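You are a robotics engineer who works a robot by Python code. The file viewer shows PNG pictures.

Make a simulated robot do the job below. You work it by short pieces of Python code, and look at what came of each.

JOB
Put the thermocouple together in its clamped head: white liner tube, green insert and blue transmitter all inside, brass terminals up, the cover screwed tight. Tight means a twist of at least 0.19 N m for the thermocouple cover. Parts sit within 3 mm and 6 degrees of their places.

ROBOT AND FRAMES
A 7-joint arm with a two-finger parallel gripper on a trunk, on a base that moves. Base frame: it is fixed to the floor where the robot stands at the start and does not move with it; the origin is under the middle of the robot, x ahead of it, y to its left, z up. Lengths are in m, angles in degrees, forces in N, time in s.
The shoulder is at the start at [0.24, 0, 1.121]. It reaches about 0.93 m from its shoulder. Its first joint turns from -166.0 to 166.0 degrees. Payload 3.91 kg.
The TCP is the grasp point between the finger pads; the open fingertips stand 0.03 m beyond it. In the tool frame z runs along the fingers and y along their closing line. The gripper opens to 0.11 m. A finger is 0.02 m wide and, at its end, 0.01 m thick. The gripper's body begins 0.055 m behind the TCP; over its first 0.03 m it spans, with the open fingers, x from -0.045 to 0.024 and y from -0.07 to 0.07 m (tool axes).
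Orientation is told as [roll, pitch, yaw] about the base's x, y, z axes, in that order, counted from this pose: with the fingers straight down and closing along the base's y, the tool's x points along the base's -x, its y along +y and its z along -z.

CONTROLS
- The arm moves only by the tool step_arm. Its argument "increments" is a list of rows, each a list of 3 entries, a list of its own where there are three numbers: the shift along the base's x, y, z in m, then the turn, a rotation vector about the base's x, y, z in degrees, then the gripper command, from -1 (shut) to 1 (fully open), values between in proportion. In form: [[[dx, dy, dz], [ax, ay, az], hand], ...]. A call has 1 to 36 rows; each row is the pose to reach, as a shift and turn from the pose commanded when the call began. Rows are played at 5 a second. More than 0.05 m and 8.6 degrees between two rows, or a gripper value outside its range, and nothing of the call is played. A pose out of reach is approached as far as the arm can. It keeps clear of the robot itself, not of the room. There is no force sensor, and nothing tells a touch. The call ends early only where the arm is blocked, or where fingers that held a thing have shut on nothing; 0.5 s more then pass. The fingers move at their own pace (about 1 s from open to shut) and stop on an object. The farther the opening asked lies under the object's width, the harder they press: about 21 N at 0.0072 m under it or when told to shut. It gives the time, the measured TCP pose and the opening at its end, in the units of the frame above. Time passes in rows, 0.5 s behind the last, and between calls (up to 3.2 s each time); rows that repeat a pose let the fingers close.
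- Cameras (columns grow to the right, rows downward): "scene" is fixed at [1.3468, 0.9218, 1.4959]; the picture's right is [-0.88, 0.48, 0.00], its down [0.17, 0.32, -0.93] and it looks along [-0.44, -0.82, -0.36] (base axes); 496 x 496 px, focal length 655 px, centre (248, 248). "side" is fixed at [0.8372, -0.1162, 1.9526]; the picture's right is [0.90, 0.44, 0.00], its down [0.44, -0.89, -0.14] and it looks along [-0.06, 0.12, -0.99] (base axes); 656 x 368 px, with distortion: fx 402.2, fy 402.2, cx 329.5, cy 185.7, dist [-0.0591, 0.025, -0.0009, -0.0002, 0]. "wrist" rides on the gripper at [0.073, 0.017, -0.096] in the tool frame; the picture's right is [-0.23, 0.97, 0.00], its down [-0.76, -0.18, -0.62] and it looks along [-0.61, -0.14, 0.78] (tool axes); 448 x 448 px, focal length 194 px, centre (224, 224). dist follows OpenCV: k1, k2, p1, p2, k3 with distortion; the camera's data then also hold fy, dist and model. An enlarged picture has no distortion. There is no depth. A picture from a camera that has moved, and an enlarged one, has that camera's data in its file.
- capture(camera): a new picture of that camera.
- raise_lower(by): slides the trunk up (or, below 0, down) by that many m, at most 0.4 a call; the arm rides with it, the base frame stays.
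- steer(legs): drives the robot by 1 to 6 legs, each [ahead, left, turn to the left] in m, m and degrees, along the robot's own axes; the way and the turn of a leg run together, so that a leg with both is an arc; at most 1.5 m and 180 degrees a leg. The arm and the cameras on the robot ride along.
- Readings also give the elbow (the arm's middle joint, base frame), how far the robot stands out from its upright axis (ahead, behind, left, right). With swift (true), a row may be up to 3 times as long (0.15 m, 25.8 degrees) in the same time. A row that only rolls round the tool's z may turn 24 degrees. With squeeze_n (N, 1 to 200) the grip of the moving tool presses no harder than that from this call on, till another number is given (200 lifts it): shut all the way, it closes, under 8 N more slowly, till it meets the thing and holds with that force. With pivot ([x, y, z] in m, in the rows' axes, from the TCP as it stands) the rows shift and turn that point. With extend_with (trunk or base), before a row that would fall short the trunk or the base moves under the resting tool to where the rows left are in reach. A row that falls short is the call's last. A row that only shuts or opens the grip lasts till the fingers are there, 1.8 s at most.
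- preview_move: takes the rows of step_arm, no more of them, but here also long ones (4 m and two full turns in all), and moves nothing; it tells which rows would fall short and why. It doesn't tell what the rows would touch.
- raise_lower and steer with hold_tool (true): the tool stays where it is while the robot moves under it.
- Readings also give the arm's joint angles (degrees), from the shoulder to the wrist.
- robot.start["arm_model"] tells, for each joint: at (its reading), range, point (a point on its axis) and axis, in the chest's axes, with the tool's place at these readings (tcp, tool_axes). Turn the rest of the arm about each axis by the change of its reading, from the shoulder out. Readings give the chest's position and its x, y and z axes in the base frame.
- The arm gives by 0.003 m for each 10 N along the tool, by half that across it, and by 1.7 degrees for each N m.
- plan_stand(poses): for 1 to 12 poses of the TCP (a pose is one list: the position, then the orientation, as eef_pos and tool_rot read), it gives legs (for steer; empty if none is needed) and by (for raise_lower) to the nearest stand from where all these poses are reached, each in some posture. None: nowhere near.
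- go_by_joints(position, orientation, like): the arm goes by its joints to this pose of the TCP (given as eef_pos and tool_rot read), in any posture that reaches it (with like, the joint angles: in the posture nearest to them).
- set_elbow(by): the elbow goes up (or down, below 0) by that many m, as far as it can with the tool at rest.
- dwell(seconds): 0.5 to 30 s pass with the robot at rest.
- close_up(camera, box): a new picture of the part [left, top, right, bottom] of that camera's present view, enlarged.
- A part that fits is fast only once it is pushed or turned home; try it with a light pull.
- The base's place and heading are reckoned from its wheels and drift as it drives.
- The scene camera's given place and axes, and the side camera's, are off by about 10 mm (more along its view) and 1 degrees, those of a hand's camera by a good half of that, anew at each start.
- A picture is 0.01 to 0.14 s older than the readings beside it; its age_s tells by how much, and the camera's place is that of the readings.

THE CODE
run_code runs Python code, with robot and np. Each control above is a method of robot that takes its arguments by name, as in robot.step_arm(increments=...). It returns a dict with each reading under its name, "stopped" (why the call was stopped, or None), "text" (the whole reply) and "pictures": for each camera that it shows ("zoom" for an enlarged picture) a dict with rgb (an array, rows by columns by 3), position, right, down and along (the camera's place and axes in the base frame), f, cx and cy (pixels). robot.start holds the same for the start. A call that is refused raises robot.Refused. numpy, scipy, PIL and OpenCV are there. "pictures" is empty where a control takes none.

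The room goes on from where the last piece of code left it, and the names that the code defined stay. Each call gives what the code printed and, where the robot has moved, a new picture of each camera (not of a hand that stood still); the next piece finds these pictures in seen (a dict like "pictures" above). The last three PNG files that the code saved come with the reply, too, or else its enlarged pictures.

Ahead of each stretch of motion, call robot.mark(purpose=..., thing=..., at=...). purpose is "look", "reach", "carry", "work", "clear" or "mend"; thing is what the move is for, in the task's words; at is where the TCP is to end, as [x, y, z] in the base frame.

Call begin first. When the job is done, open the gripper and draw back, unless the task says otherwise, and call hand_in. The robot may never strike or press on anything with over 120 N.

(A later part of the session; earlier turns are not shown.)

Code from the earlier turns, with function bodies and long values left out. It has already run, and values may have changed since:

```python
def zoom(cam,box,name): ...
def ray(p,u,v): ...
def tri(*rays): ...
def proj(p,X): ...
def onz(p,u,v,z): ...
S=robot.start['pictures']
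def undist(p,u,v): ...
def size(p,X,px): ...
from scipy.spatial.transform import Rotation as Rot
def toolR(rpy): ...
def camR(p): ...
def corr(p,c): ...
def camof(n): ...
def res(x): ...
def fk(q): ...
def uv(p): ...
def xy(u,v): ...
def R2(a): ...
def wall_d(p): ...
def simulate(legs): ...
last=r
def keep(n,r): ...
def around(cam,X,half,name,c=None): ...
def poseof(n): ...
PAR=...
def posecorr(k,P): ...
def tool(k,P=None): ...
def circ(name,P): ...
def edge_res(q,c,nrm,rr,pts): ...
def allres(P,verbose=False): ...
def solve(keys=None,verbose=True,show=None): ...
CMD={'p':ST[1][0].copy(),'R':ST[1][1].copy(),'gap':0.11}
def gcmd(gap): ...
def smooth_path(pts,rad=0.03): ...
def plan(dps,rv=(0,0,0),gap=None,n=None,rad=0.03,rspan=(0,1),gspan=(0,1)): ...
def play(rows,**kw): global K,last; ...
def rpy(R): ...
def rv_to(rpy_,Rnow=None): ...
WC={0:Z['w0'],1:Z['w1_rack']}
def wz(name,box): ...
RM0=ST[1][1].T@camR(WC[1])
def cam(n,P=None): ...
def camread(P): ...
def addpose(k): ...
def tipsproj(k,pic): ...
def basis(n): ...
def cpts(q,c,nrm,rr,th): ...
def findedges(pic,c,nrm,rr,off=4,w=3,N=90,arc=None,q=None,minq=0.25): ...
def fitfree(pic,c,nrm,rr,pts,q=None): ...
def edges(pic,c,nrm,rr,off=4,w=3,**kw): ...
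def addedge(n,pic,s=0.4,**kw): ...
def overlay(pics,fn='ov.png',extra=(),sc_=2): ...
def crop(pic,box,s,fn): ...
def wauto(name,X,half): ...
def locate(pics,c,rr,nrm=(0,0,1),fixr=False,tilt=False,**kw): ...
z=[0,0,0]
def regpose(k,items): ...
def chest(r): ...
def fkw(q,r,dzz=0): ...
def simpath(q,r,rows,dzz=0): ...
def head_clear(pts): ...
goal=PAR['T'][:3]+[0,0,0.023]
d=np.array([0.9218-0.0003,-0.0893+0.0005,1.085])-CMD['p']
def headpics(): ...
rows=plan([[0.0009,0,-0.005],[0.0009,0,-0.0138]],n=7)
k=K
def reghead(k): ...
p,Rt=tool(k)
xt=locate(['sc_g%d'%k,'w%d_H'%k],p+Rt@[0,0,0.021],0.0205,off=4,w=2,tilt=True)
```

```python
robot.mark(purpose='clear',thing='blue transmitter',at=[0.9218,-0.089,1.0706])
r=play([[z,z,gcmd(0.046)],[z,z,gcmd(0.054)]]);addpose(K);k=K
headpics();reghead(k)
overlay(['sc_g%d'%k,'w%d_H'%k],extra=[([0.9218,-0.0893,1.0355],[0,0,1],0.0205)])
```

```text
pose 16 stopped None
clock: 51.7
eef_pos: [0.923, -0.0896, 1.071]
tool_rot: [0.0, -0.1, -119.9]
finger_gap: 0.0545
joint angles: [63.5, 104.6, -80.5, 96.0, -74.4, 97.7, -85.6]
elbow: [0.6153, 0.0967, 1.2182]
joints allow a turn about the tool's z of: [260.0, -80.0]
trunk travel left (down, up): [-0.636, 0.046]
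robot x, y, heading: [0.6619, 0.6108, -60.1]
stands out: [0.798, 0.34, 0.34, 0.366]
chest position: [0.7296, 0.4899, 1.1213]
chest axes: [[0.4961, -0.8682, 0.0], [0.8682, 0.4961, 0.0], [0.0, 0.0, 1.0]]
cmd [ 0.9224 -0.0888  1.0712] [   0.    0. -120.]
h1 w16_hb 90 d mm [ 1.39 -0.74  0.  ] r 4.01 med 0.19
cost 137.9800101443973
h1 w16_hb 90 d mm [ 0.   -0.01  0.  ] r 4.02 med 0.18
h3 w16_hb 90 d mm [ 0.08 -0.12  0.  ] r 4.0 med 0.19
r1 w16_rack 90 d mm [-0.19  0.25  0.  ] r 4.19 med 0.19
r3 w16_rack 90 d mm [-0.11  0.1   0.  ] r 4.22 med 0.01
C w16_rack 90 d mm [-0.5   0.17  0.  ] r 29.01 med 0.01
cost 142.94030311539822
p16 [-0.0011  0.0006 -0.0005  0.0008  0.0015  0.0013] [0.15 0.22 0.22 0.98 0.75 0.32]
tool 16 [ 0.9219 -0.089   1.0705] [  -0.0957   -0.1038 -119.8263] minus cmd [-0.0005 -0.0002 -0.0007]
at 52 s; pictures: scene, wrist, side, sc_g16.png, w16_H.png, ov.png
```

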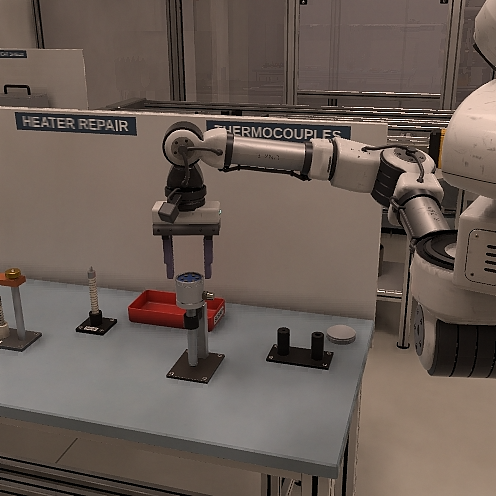

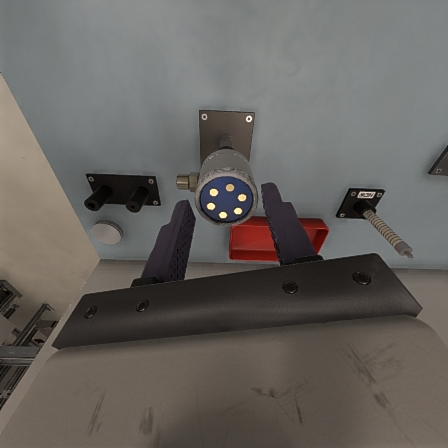

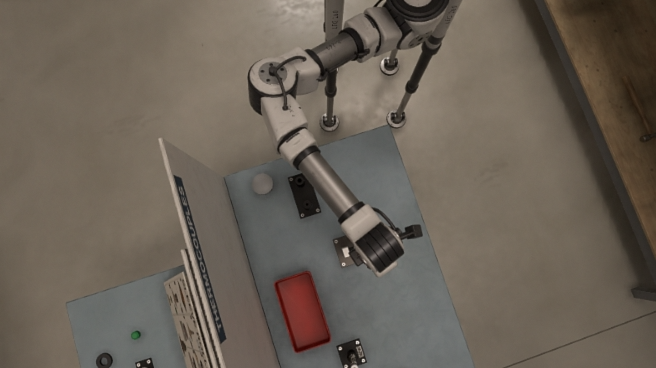

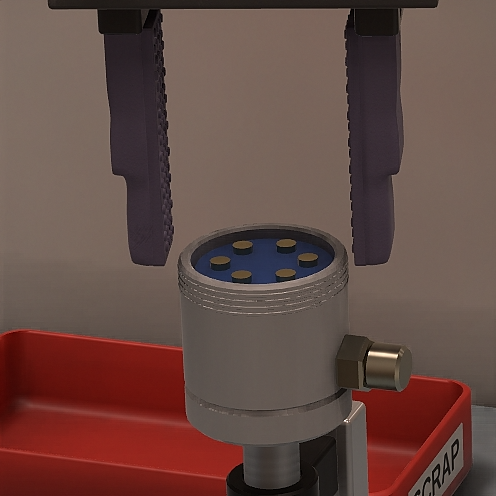

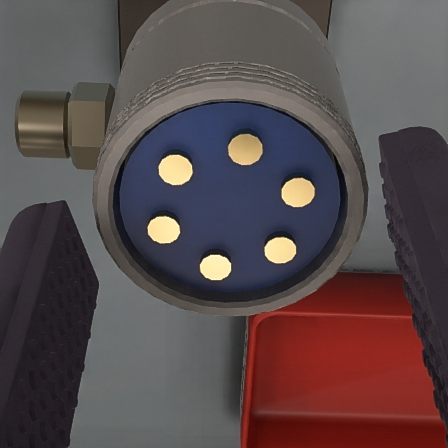

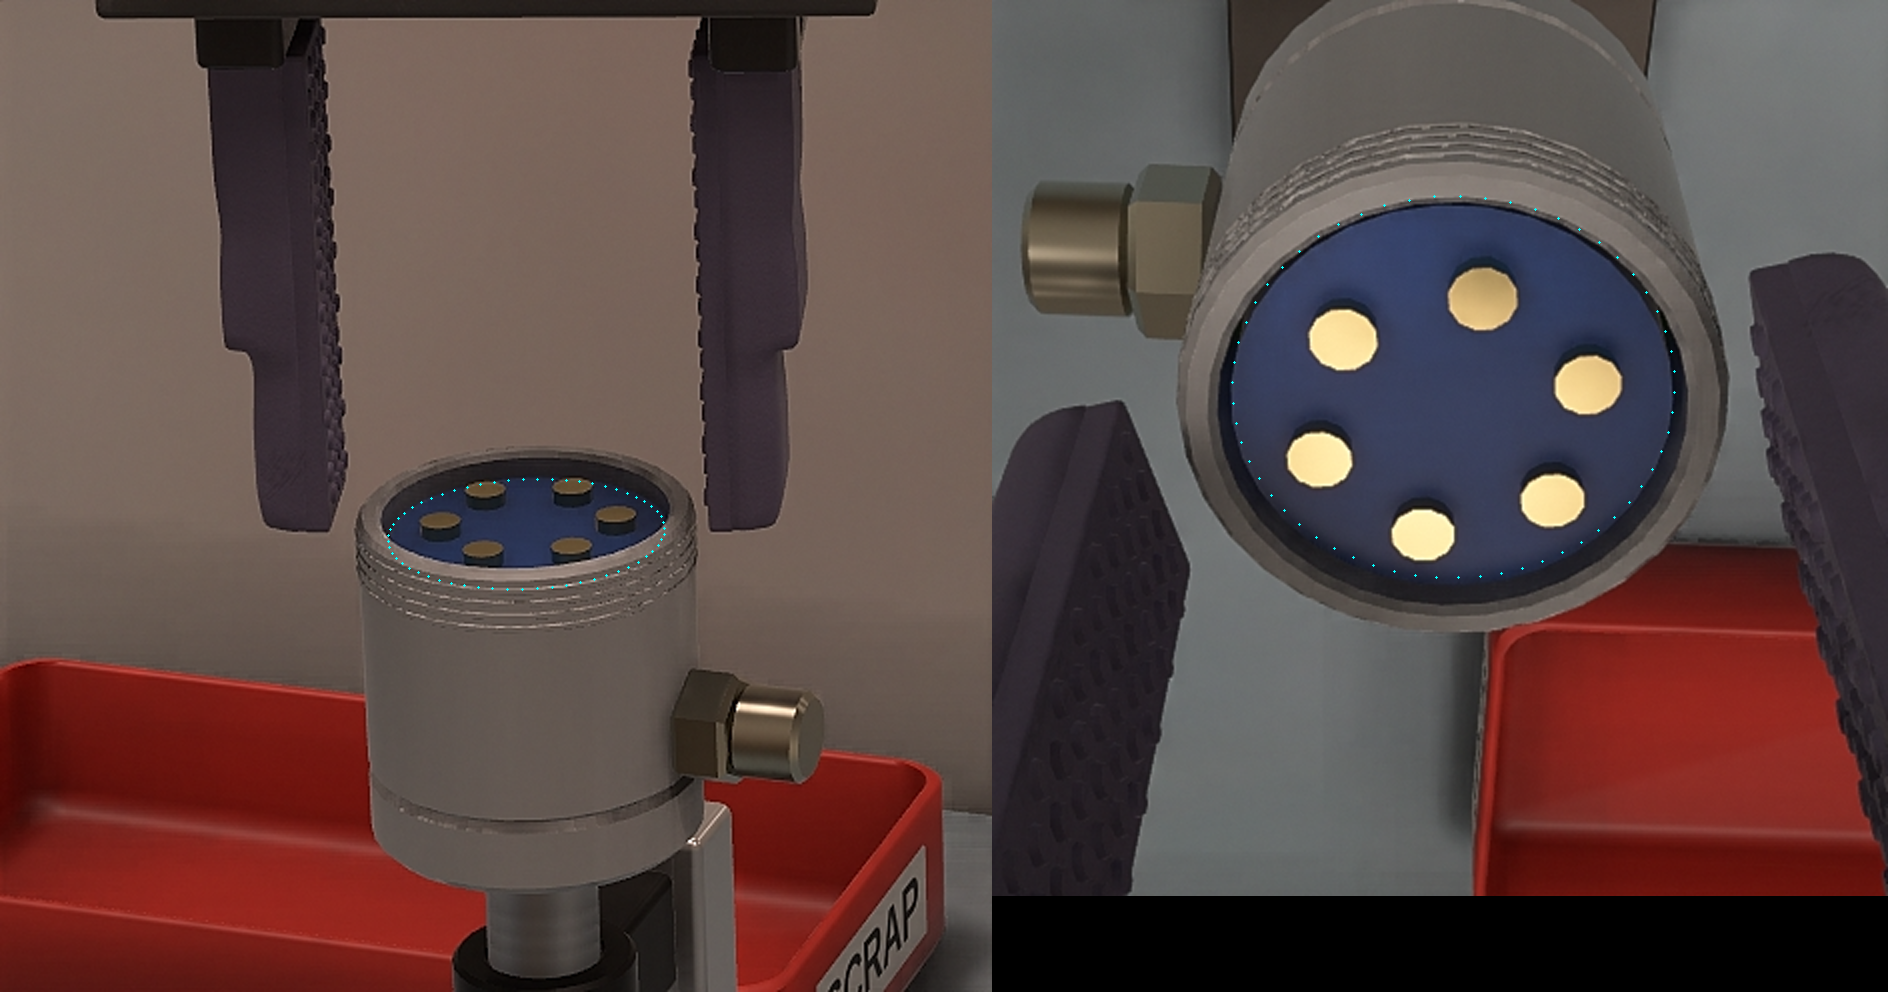

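```python
si=corr(S['side'],PAR['side']);sc=corr(S['scene'],PAR['scene'])
a=onz(si,*undist(S['side'],226,175),0.8495);b=onz(si,*undist(S['side'],277,367),0.8495)
t=tri(ray(sc,386,124),ray(si,*undist(S['side'],161,140)))[0]
Uw=(b-a)[:2]/np.linalg.norm((b-a)[:2]);Vw=np.array([-Uw[1],Uw[0]])
print(a,b,t,np.degrees(np.arctan2(Uw[1],Uw[0])),'cover from wall',(PAR['C'][:2]-a[:2])@Vw,(PAR['C'][:2]-t[:2])@Vw)
goal=np.r_[PAR['C'][:2],0.8825]
d=goal+[0,0,0.04]-tool(K)[0]
rows=plan([[0,0,0.025],[d[0]*0.35,d[1]*0.35,0.02],[d[0],d[1],d[2]+0.06],d],rv=rv_to([0,0,-134]),gap=0.084,n=17,rad=0.04,gspan=(0.2,0.6))
for q,pts in simpath(last['joint angles'],last,rows)[::2]: print(np.round(q),uv(pts[3]),pts[3][2].round(3),uv(pts[5]))
print(robot.preview_move(increments=rows)['text'])
zoom('side',[250,150,460,300],'si_wrist')
print(size(cam('si_wrist'),[0.92,-0.09,1.29],100))
```

```text
[ 0.5029 -0.0794  0.8495] [ 0.8661 -0.4695  0.8495] [ 0.4985 -0.0919  1.2678] -47.04860377813198 cover from wall 0.09222322614355719 0.10399067403012634
[ 63. 105. -80.  96. -74.  98. -86.] [-0.0418  0.199 ] 1.219 [0.303  0.2915]
[ 65. 106. -79.  96. -73.  99. -86.] [-0.0525  0.1983] 1.228 [0.2924 0.2826]
[ 72. 105. -77.  99. -73. 100. -88.] [-0.0954  0.1877] 1.225 [0.2536 0.2497]
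[ 82. 103. -77. 103. -74. 100. -91.] [-0.1505  0.18  ] 1.213 [0.2033 0.2071]
[ 90. 100. -79. 106. -77.  98. -95.] [-0.2045  0.1791] 1.19 [0.1522 0.1639]
[  98.   97.  -81.  106.  -81.   97. -101.] [-0.2501  0.1857] 1.169 [0.1031 0.1223]
[ 102.   94.  -84.  105.  -85.   94. -105.] [-0.2791  0.1933] 1.149 [0.0667 0.0916]
[ 103.   91.  -88.  106.  -88.   92. -104.] [-0.2834  0.194 ] 1.13 [0.0622 0.0877]
[ 103.   90.  -89.  106.  -90.   91. -104.] [-0.2836  0.1939] 1.123 [0.0622 0.0877]
every row is in reach
0.06591203567979331
at 52 s; pictures: scene, wrist, side, si_wrist.png
```

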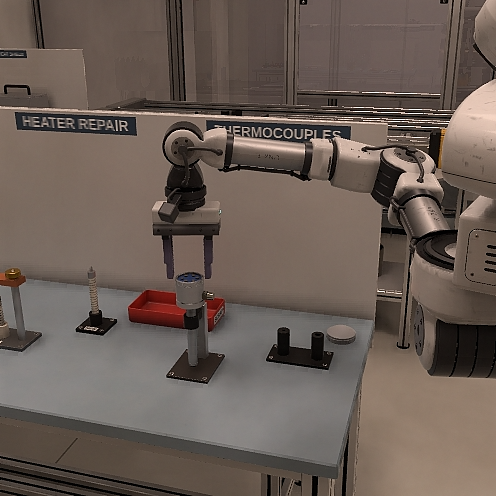

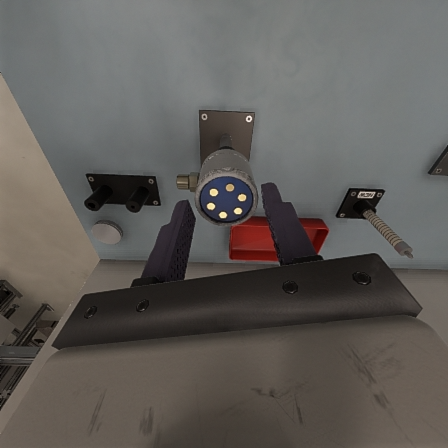

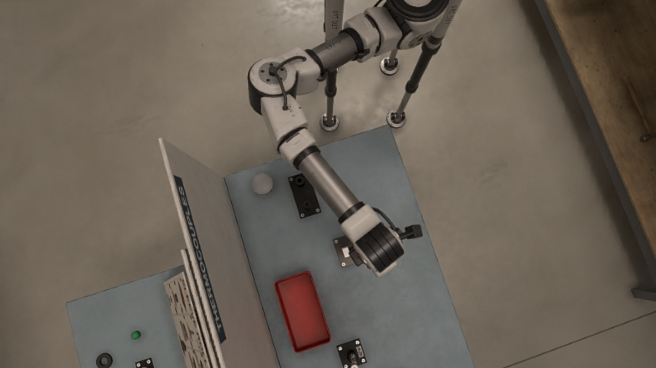

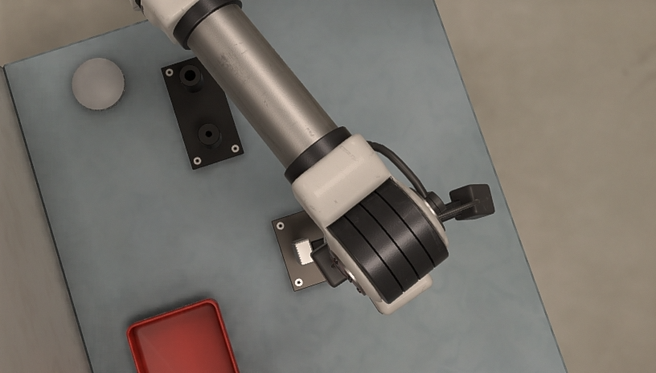

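```python
robot.mark(purpose='reach',thing='thermocouple cover',at=goal.tolist())
r=play(rows);addpose(K);k=K
wauto('rack',[0.70,-0.03,0.857],80);around('scene',PAR['C'][:3]+[0,0,0.02],42,'sc_g%d'%k);wauto('C',PAR['C'][:3],60)
regpose(k,[('C','w%d_C'%k,{})])
p,Rt=tool(k);print('C - tool',PAR['C'][:3]-p);tipsproj(k,'sc_g%d'%k)
```

```text
pose 17 stopped None
clock: 55.4
eef_pos: [0.6087, -0.0571, 0.9223]
tool_rot: [0.1, -0.1, -133.7]
finger_gap: 0.0834
joint angles: [103.2, 90.1, -89.2, 106.0, -89.7, 90.5, -103.8]
elbow: [0.4419, 0.2651, 1.1223]
joints allow a turn about the tool's z of: [270.0, -60.0]
trunk travel left (down, up): [-0.636, 0.046]
robot x, y, heading: [0.6619, 0.6108, -60.1]
stands out: [0.614, 0.34, 0.34, 0.436]
chest position: [0.7296, 0.4899, 1.1213]
chest axes: [[0.4961, -0.8682, 0.0], [0.8682, 0.4961, 0.0], [0.0, 0.0, 1.0]]
cmd [ 0.6086 -0.0567  0.9232] [   0.    0. -134.]
C w17_C 87 d mm [-0.24 -0.57  0.  ] r 28.98 med 0.19
cost 145.3924573660147
C w17_C 87 d mm [-0.   -0.01  0.  ] r 28.95 med 0.2
cost 145.50769132356533
p17 [ 0.0001  0.0005 -0.0001  0.0003 -0.0009  0.0002] [0.13 0.11 0.26 1.17 1.17 1.2 ]
tool 17 [ 0.6088 -0.0566  0.9222] [   0.1264   -0.0526 -133.6886] minus cmd [ 0.0002  0.0001 -0.001 ]
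C - tool [-0.0008 -0.0004 -0.0587]
sc_g17 (-1, -1) [392.5 233.7]
sc_g17 (-1, 1) [144.  206.2]
sc_g17 (1, -1) [387.  259.4]
sc_g17 (1, 1) [135.2 231.1]
at 55 s; pictures: scene, wrist, side, w17_rack.png, sc_g17.png, w17_C.png
```

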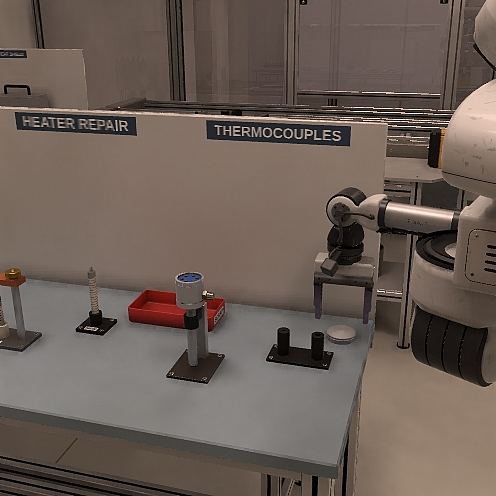

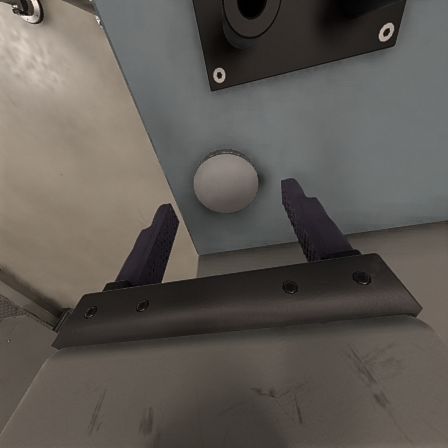

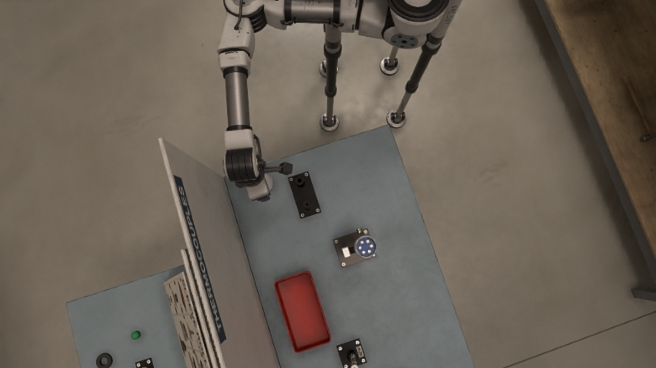

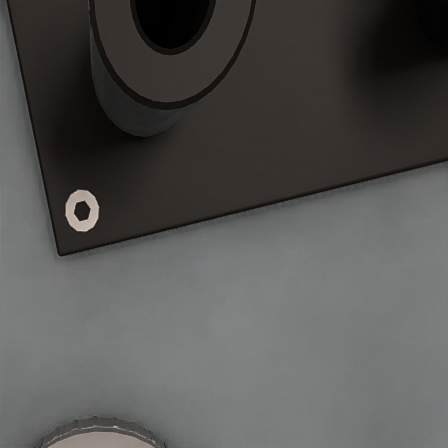

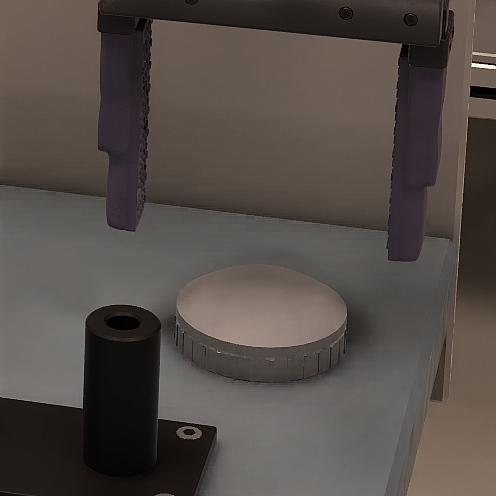

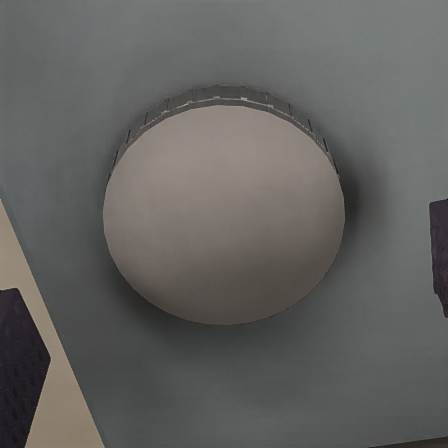

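```python
zoom('side',[310,217,410,273],'si_head17')
d=np.r_[PAR['C'][:2],0.8823]-tool(K)[0]
rows=plan([[d[0],d[1],d[2]*0.4],d],gap=0.072,n=7)
rows+=[[rows[-1][0],[0,0,0],-1]]
r=play(rows,squeeze_n=200);addpose(K);k=K
around('scene',PAR['C'][:3]+[0,0,0.02],42,'sc_g%d'%k);wauto('C',PAR['C'][:3],62)
xc=locate([('sc_g%d'%k,{'arc':[(200,340)]}),'w%d_C'%k],PAR['C'][:3],0.029,off=6,w=2,tilt=True);p,Rt=tool(k);print(Rt.T@(xc[:3]-p))
```

```text
pose 18 stopped None
clock: 58.1
eef_pos: [0.6076, -0.0564, 0.8818]
tool_rot: [0.3, 0.1, -134.2]
finger_gap: 0.0563
joint angles: [103.2, 87.5, -93.0, 105.6, -93.2, 87.6, -103.5]
elbow: [0.4443, 0.2661, 1.1028]
joints allow a turn about the tool's z of: [280.0, -60.0]
trunk travel left (down, up): [-0.636, 0.046]
robot x, y, heading: [0.6619, 0.6108, -60.1]
stands out: [0.614, 0.34, 0.34, 0.438]
chest position: [0.7296, 0.4899, 1.1213]
chest axes: [[0.4961, -0.8682, 0.0], [0.8682, 0.4961, 0.0], [0.0, 0.0, 1.0]]
cmd [ 0.6078 -0.0571  0.8833] [   0.    0. -134.]
locate [ 0.6085 -0.0558  0.8638  0.0286 -0.0013  0.0012] rms 0.27 [26, 62]
[0.001  0.0002 0.018 ]
at 58 s; pictures: scene, wrist, side, si_head17.png, sc_g18.png, w18_C.png
```

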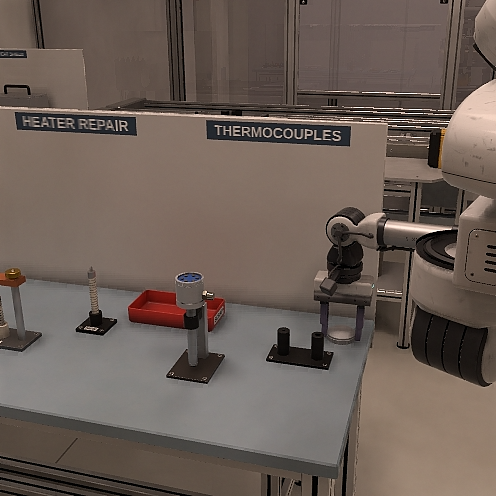

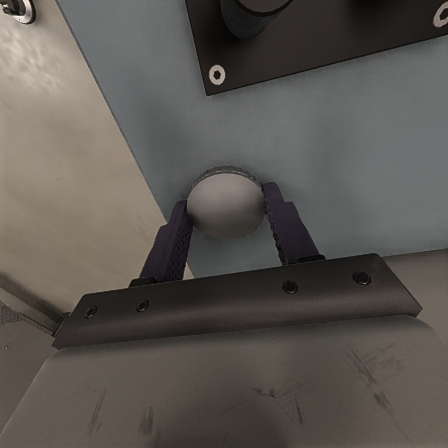

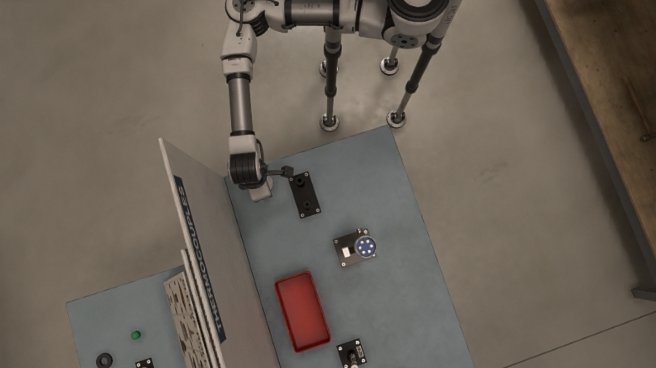

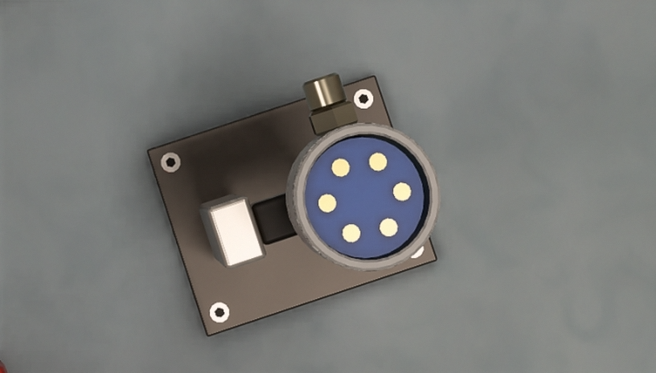

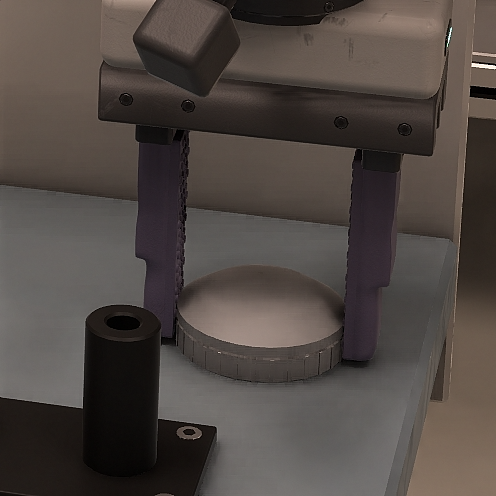

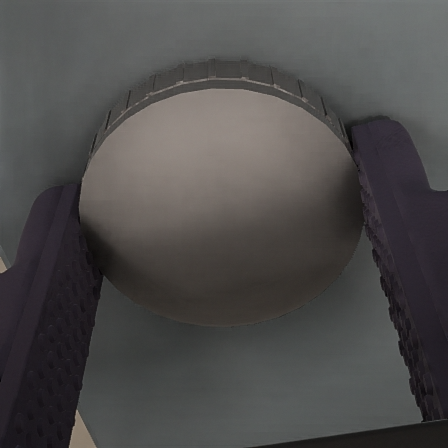

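```python
robot.mark(purpose='carry',thing='thermocouple cover',at=[0.9218,-0.0893,1.065])
d=np.array([0.9218-0.0005,-0.0893+0.0005,1.083])-CMD['p']
rows=plan([[0.003,0.003,0.10],[d[0]*0.55,d[1]*0.55,d[2]+0.025],[d[0],d[1],d[2]+0.02],d],rv=[0,0,91],n=22,rad=0.05,rspan=(0.2,1))
for q,pts in simpath(last['joint angles'],last,rows)[1::2]: print(np.round(q),uv(pts[5]))
r=play(rows);addpose(K);k=K
around('scene',PAR['H'][:3]+[0,0,0.0],42,'sc_g%d'%k);wauto('hb',[0.91,-0.09,0.857],50);wauto('H',PAR['H'][:3]+[0,0,0.01],58)
```

```text
[ 103.   88.  -92.  106.  -92.   88. -103.] [0.0611 0.0876]
[ 103.   90.  -90.  106.  -90.   90. -103.] [0.0611 0.0887]
[ 103.   93.  -86.  106.  -86.   93. -104.] [0.0639 0.0927]
[ 100.   96.  -81.  106.  -82.   96. -108.] [0.0863 0.1119]
[  94.   99.  -78.  106.  -78.   99. -113.] [0.1251 0.1434]
[  87.  101.  -74.  103.  -75.  102. -123.] [0.1658 0.1765]
[  79.  103.  -73.  100.  -74.  104. -133.] [0.2101 0.213 ]
[  72.  103.  -73.   98.  -74.  104. -143.] [0.2519 0.2481]
[  65.  103.  -74.   95.  -75.  104. -152.] [0.2843 0.2755]
[  62.  102.  -75.   94.  -77.  104. -159.] [0.3019 0.2902]
[  62.  101.  -75.   95.  -77.  103. -161.] [0.3019 0.2902]
pose 19 stopped None
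clock: 63.0
eef_pos: [0.922, -0.0906, 1.0816]
tool_rot: [0.0, 0.0, -42.9]
finger_gap: 0.0563
joint angles: [62.7, 102.6, -77.2, 94.8, -76.0, 101.5, -162.4]
elbow: [0.6176, 0.0888, 1.2075]
joints allow a turn about the tool's z of: [340.0, -10.0]
trunk travel left (down, up): [-0.636, 0.046]
robot x, y, heading: [0.6619, 0.6108, -60.1]
stands out: [0.789, 0.34, 0.34, 0.364]
chest position: [0.7296, 0.49, 1.121]
chest axes: [[0.4961, -0.8682, 0.0001], [0.8682, 0.4961, 0.0], [0.0, 0.0001, 1.0]]
cmd [ 0.9213 -0.0888  1.083 ] [  0.   0. -43.]
at 63 s; pictures: scene, wrist, side, sc_g19.png, w19_hb.png, w19_H.png
```

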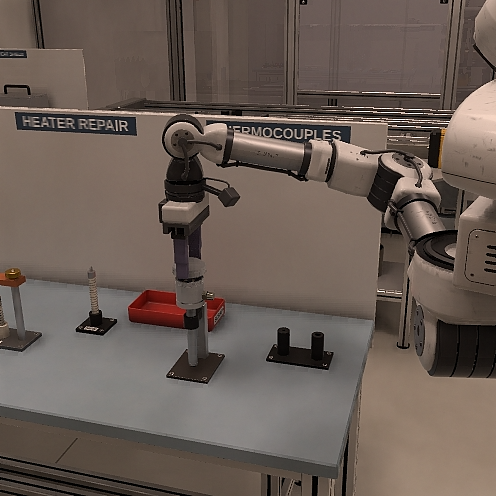

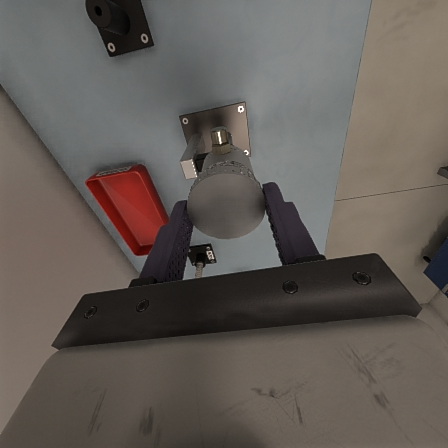

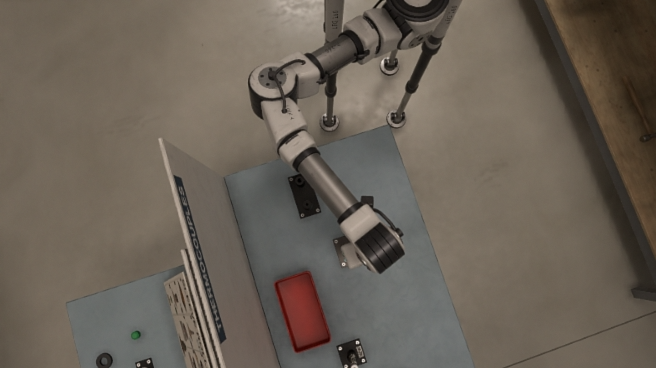

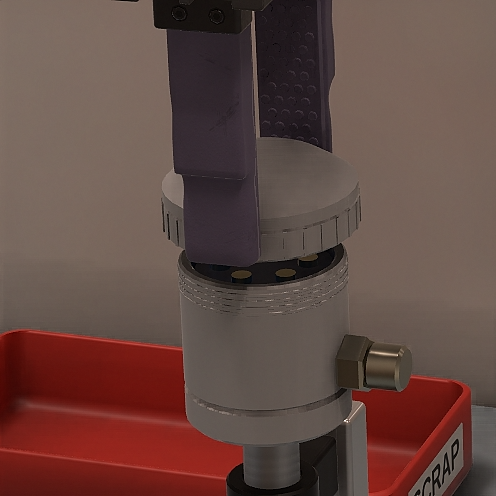

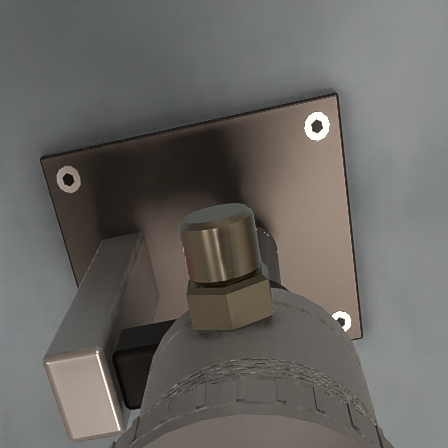

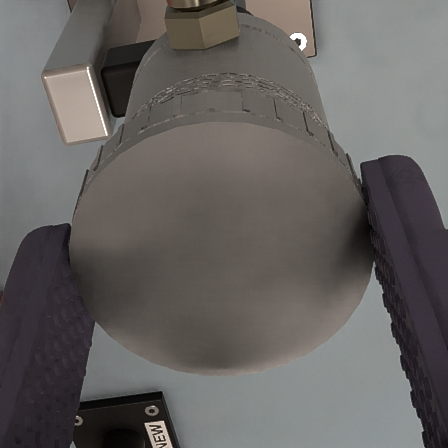

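```python
wz('rack',[85,4,165,84])
regpose(k,[('h1','w19_hb',{}),('h2','w19_hb',{}),('r3','w19_rack',{'off':6}),('r4','w19_rack',{'off':6})])
p,Rt=tool(k)
xc=locate([('sc_g19',{'arc':[(272,375),(160,200)]}),'w19_H'],p+Rt@[0.0005,0,0.018],0.029,off=5,w=2,tilt=True);print(Rt.T@(xc[:3]-p),xc[:3]-PAR['H'][:3])
overlay(['sc_g19','w19_H'],extra=[(xc[:3],[0,0,1],0.029),(xc[:3]-[0,0,0.0135],[0,0,1],0.029),(np.r_[PAR['H'][:2],1.0395],[0,0,1],0.0245),(np.r_[PAR['H'][:2],1.0305],[0,0,1],0.025)])
```

```text
h1 w19_hb 90 d mm [ 1.04 -0.79  0.  ] r 4.04 med 0.19
cost 157.4414475835133
h1 w19_hb 90 d mm [ 0.01 -0.01  0.  ] r 4.04 med 0.19
h2 w19_hb 90 d mm [0.05 0.01 0.  ] r 4.04 med 0.19
r3 w19_rack 90 d mm [0.09 0.04 0.  ] r 4.07 med 0.2
r4 w19_rack 90 d mm [0.12 0.05 0.  ] r 4.1 med 0.2
cost 160.7646644257556
p19 [-0.0007  0.0006  0.0003  0.0009  0.0015  0.0008] [0.24 0.25 0.21 1.07 1.01 0.47]
tool 19 [ 0.9213 -0.09    1.0819] [ -0.0189   0.0987 -42.8568] minus cmd [-0.     -0.0012 -0.0011]
locate [ 0.9209 -0.0899  1.0625  0.0293  0.0027 -0.0133] rms 0.96 [40, 49]
[ 0.0004 -0.0002  0.0194] [-0.001  -0.0006  0.0238]
at 63 s; pictures: w19_rack.png, ov.png
```

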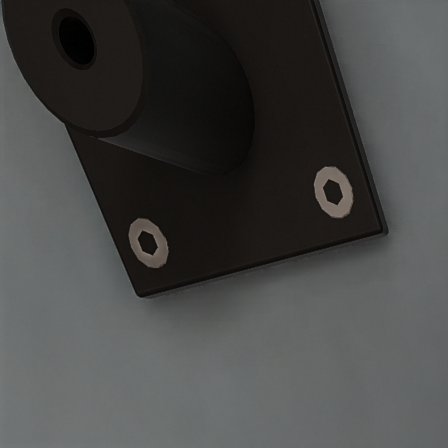

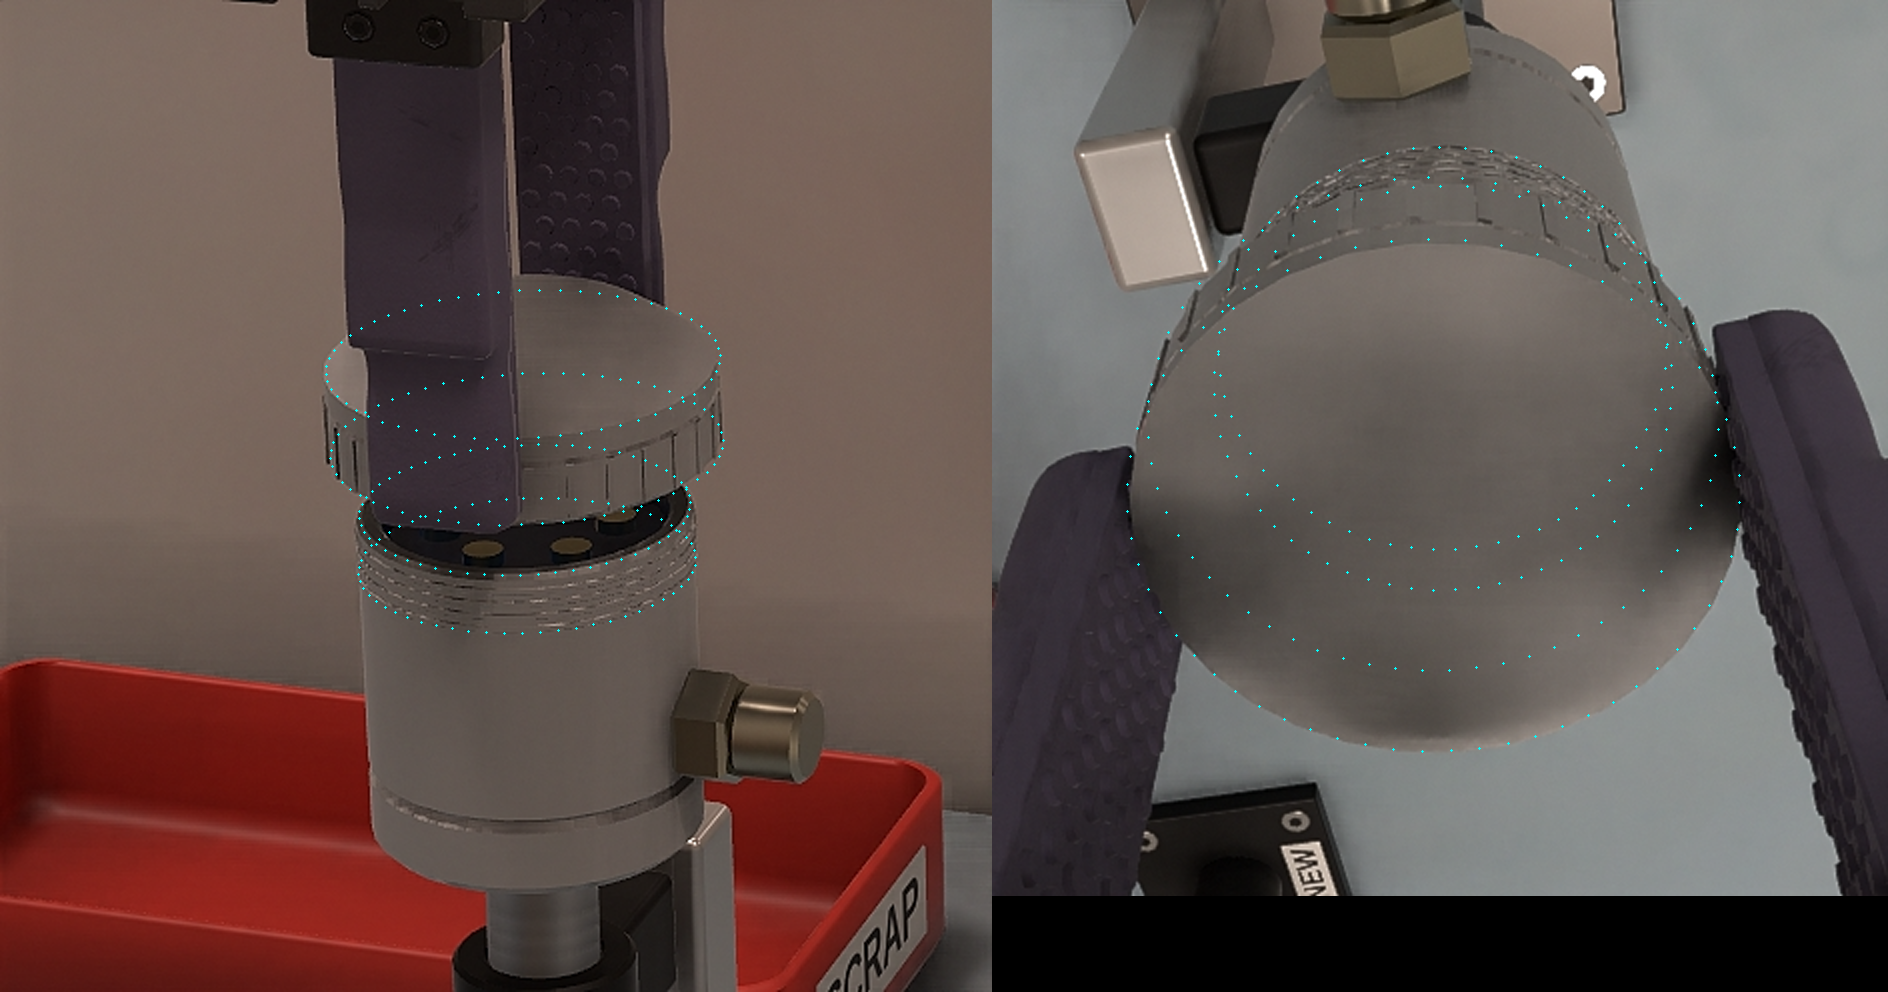

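```python
rows=plan([[0.0009,0.0006,-0.005],[0.0009,0.0006,-0.017]],n=8)
r=play(rows);addpose(K);k=K
wz('rack',[85,4,165,84]);wauto('hb',[0.91,-0.09,0.857],50);around('scene',PAR['H'][:3]+[0,0,0.0],42,'sc_g%d'%k);wauto('H',tool(k)[0]-[0,0,0.033],58)
regpose(k,[('h1','w%d_hb'%k,{}),('h2','w%d_hb'%k,{}),('r3','w%d_rack'%k,{'off':6}),('r4','w%d_rack'%k,{'off':6})])
p,Rt=tool(k);cc=p+Rt@[0.0005,0,0.0188]
overlay(['sc_g%d'%k,'w%d_H'%k],extra=[(cc,[0,0,1],0.029),(cc-[0,0,0.014],[0,0,1],0.029)]);print(cc)
```

```text
pose 20 stopped None
clock: 64.7
eef_pos: [0.9215, -0.0881, 1.0688]
tool_rot: [0.0, -0.1, -42.9]
finger_gap: 0.0563
joint angles: [62.9, 101.5, -78.1, 96.0, -77.1, 100.3, -161.8]
elbow: [0.6145, 0.0898, 1.1974]
joints allow a turn about the tool's z of: [340.0, -10.0]
trunk travel left (down, up): [-0.636, 0.046]
robot x, y, heading: [0.6619, 0.6107, -60.1]
stands out: [0.788, 0.34, 0.34, 0.366]
chest position: [0.7312, 0.49, 1.1213]
chest axes: [[0.4961, -0.8682, 0.0008], [0.8682, 0.4961, -0.0001], [-0.0003, 0.0007, 1.0]]
cmd [ 0.9222 -0.0882  1.066 ] [  0.   0. -43.]
h1 w20_hb 90 d mm [-0.33  0.96  0.  ] r 4.04 med 0.19
cost 162.98087752331583
h1 w20_hb 90 d mm [ 0. -0.  0.] r 4.04 med 0.19
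h2 w20_hb 90 d mm [ 0.04 -0.02  0.  ] r 4.02 med 0.01
r3 w20_rack 90 d mm [0.07 0.   0.  ] r 4.06 med 0.2
r4 w20_rack 90 d mm [0.1  0.02 0.  ] r 4.09 med 0.21
cost 166.8795439647178
p20 [ 0.0004 -0.001   0.0002  0.0005  0.0004 -0.0004] [0.23 0.24 0.2  1.07 1.01 0.45]
tool 20 [ 0.9219 -0.0891  1.069 ] [  0.0031  -0.0632 -42.9216] minus cmd [-0.0003 -0.0009  0.003 ]
[ 0.9215 -0.0888  1.0502]
at 65 s; pictures: scene, wrist, side, sc_g20.png, w20_H.png, ov.png
```

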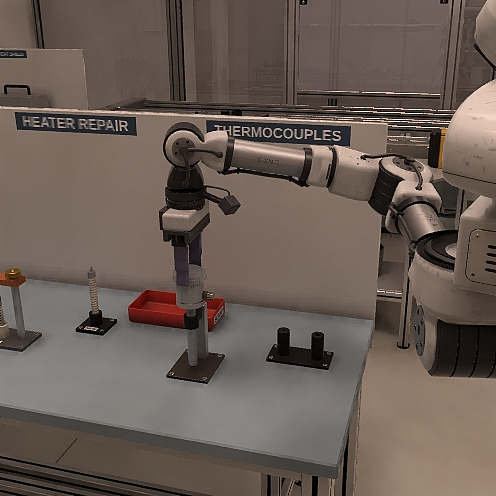

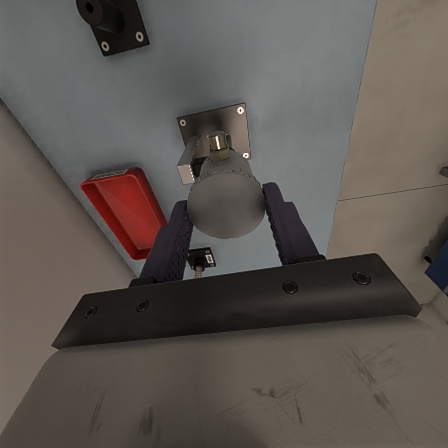

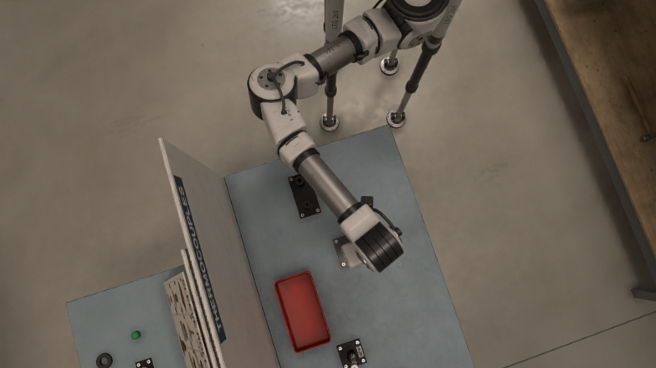

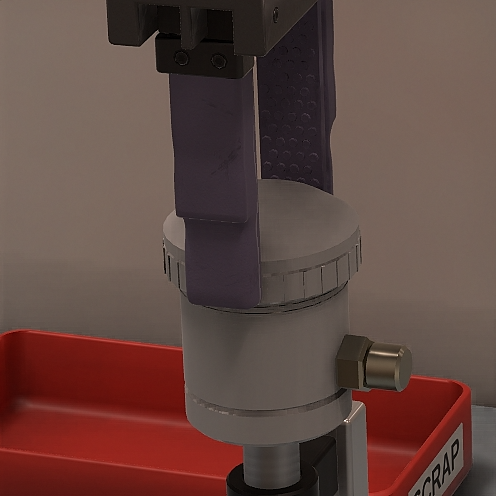

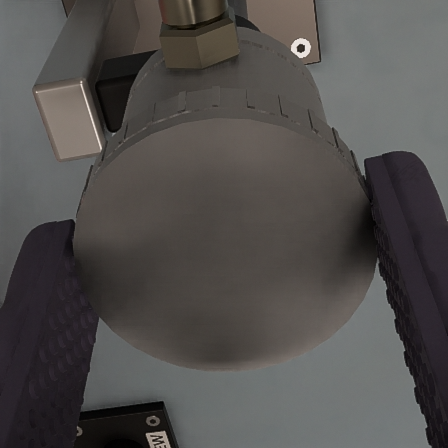

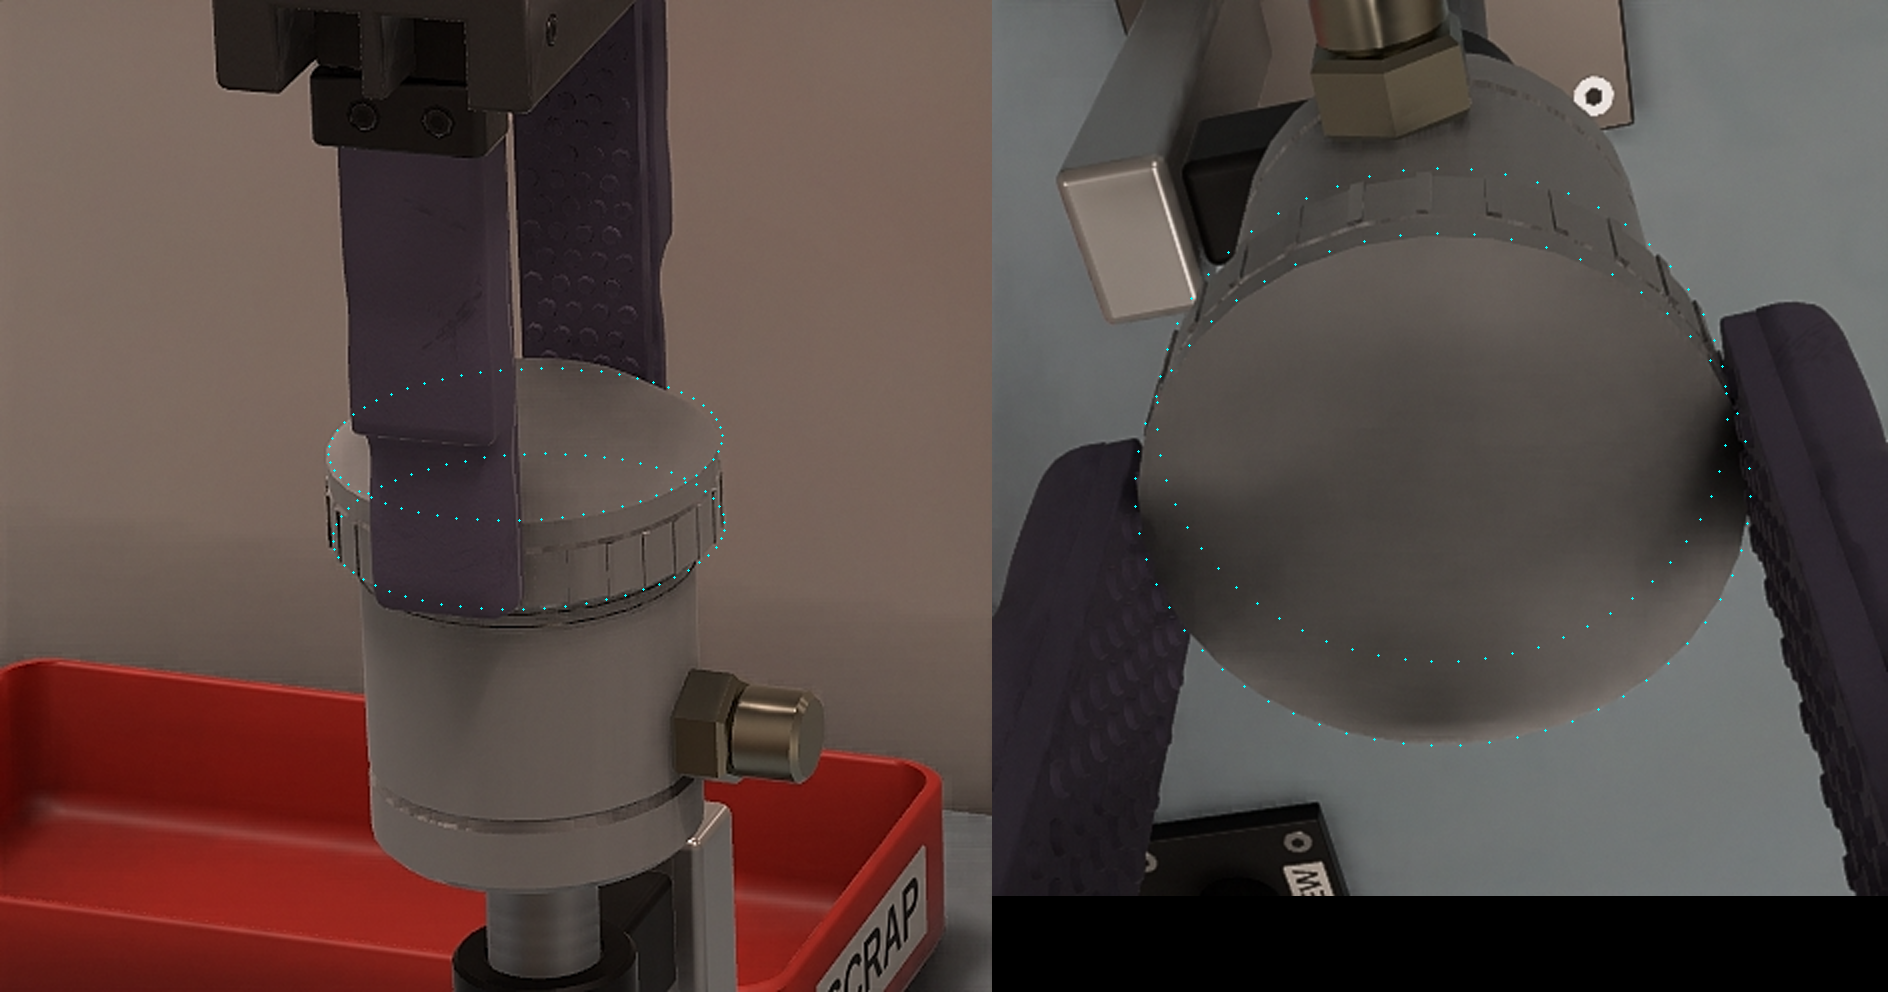

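```python
def turn(deg,dz=0,step=8.0):
    n=int(np.ceil(deg/step))+1;w=np.ones(n);w[0]=w[-1]=0.5;f=np.cumsum(w)/w.sum()
    return [[[0,0,float(dz*a)],[0,0,float(-deg*a)],-1] for a in f]
robot.mark(purpose='work',thing='thermocouple cover',at=[0.9218,-0.0893,1.065])
r=play(turn(178,-0.001));addpose(K);k=K
around('scene',PAR['H'][:3]+[0,0,0.0],42,'sc_g%d'%k);wz('cap',[176,150,276,250])
print('lag',(r['tool_rot'][2]-rpy(CMD['R'])[2]+180)%360-180)
```

```text
pose 21 stopped None
clock: 69.9
eef_pos: [0.9223, -0.0877, 1.0676]
tool_rot: [0.3, 0.1, 139.2]
finger_gap: 0.0563
joint angles: [64.3, 111.2, -86.5, 96.3, -68.8, 91.0, 13.4]
elbow: [0.6192, 0.1059, 1.2507]
joints allow a turn about the tool's z of: [160.0, -190.0]
trunk travel left (down, up): [-0.636, 0.046]
robot x, y, heading: [0.6618, 0.6107, -60.1]
stands out: [0.837, 0.34, 0.34, 0.362]
chest position: [0.7312, 0.4896, 1.1212]
chest axes: [[0.4961, -0.8683, 0.0004], [0.8683, 0.4961, 0.0001], [-0.0003, 0.0003, 1.0]]
cmd [ 0.9222 -0.0882  1.065 ] [  0.   0. 139.]
lag 0.19999999999998863
at 70 s; pictures: scene, wrist, side, sc_g21.png, w21_cap.png
```

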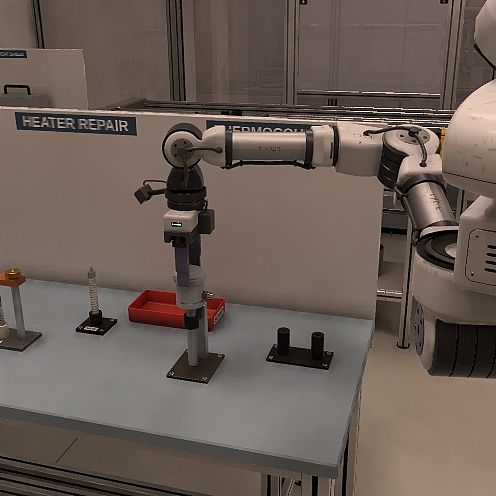

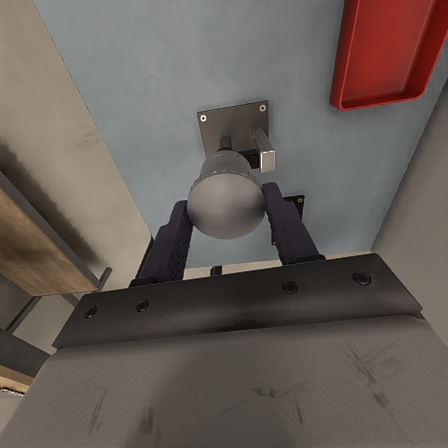

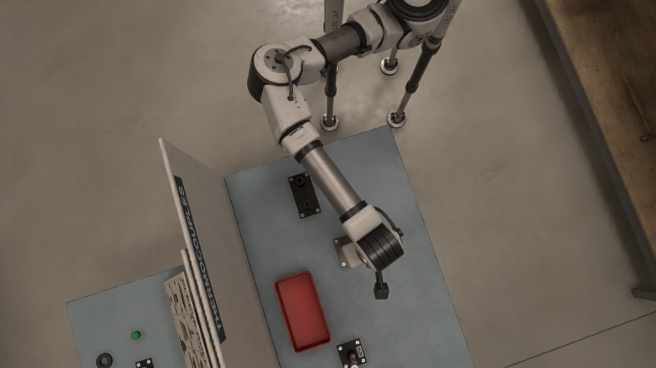

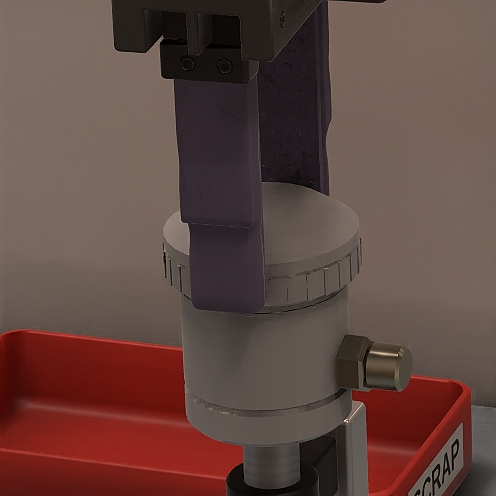

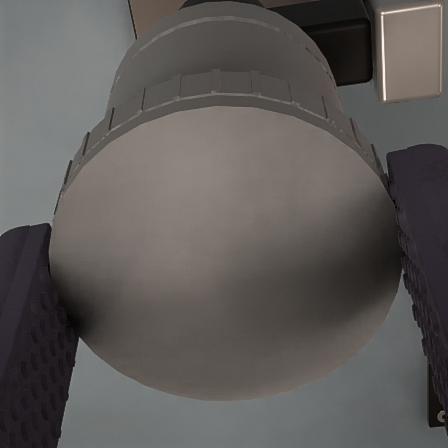

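```python
def screwstep(deg,dz,step=8.0):
    global k
    r=play(turn(deg,dz,step));addpose(K);k=K
    around('scene',PAR['H'][:3]+[0,0,0.0],42,'sc_g%d'%k);wz('cap',[176,150,276,250])
    m=PAR['nom'];Rc=camR(WC[k])@(RM0@Rot.from_rotvec(m[3:]).as_matrix()).T
    print('lag',(r['tool_rot'][2]-rpy(CMD['R'])[2]+180)%360-180,'by camera reading',(rpy(Rc)[2]-rpy(CMD['R'])[2]+180)%360-180)
screwstep(105,-0.0003)
```

```text
pose 22 stopped None
clock: 73.2
eef_pos: [0.9204, -0.0887, 1.0677]
tool_rot: [0.1, 0.4, 34.1]
finger_gap: 0.0563
joint angles: [64.0, 109.8, -85.5, 96.2, -70.1, 92.4, 118.9]
elbow: [0.6162, 0.1023, 1.2467]
joints allow a turn about the tool's z of: [60.0, -290.0]
trunk travel left (down, up): [-0.636, 0.046]
robot x, y, heading: [0.6619, 0.6107, -60.1]
stands out: [0.795, 0.34, 0.34, 0.363]
chest position: [0.7313, 0.4896, 1.1218]
chest axes: [[0.4961, -0.8683, 0.0003], [0.8683, 0.4961, 0.0], [-0.0002, 0.0003, 1.0]]
cmd [ 0.9222 -0.0882  1.0647] [ 0.  0. 34.]
lag 0.09999999999999432 by camera reading 0.1606203463672955
at 73 s; pictures: scene, wrist, side, sc_g22.png, w22_cap.png
```

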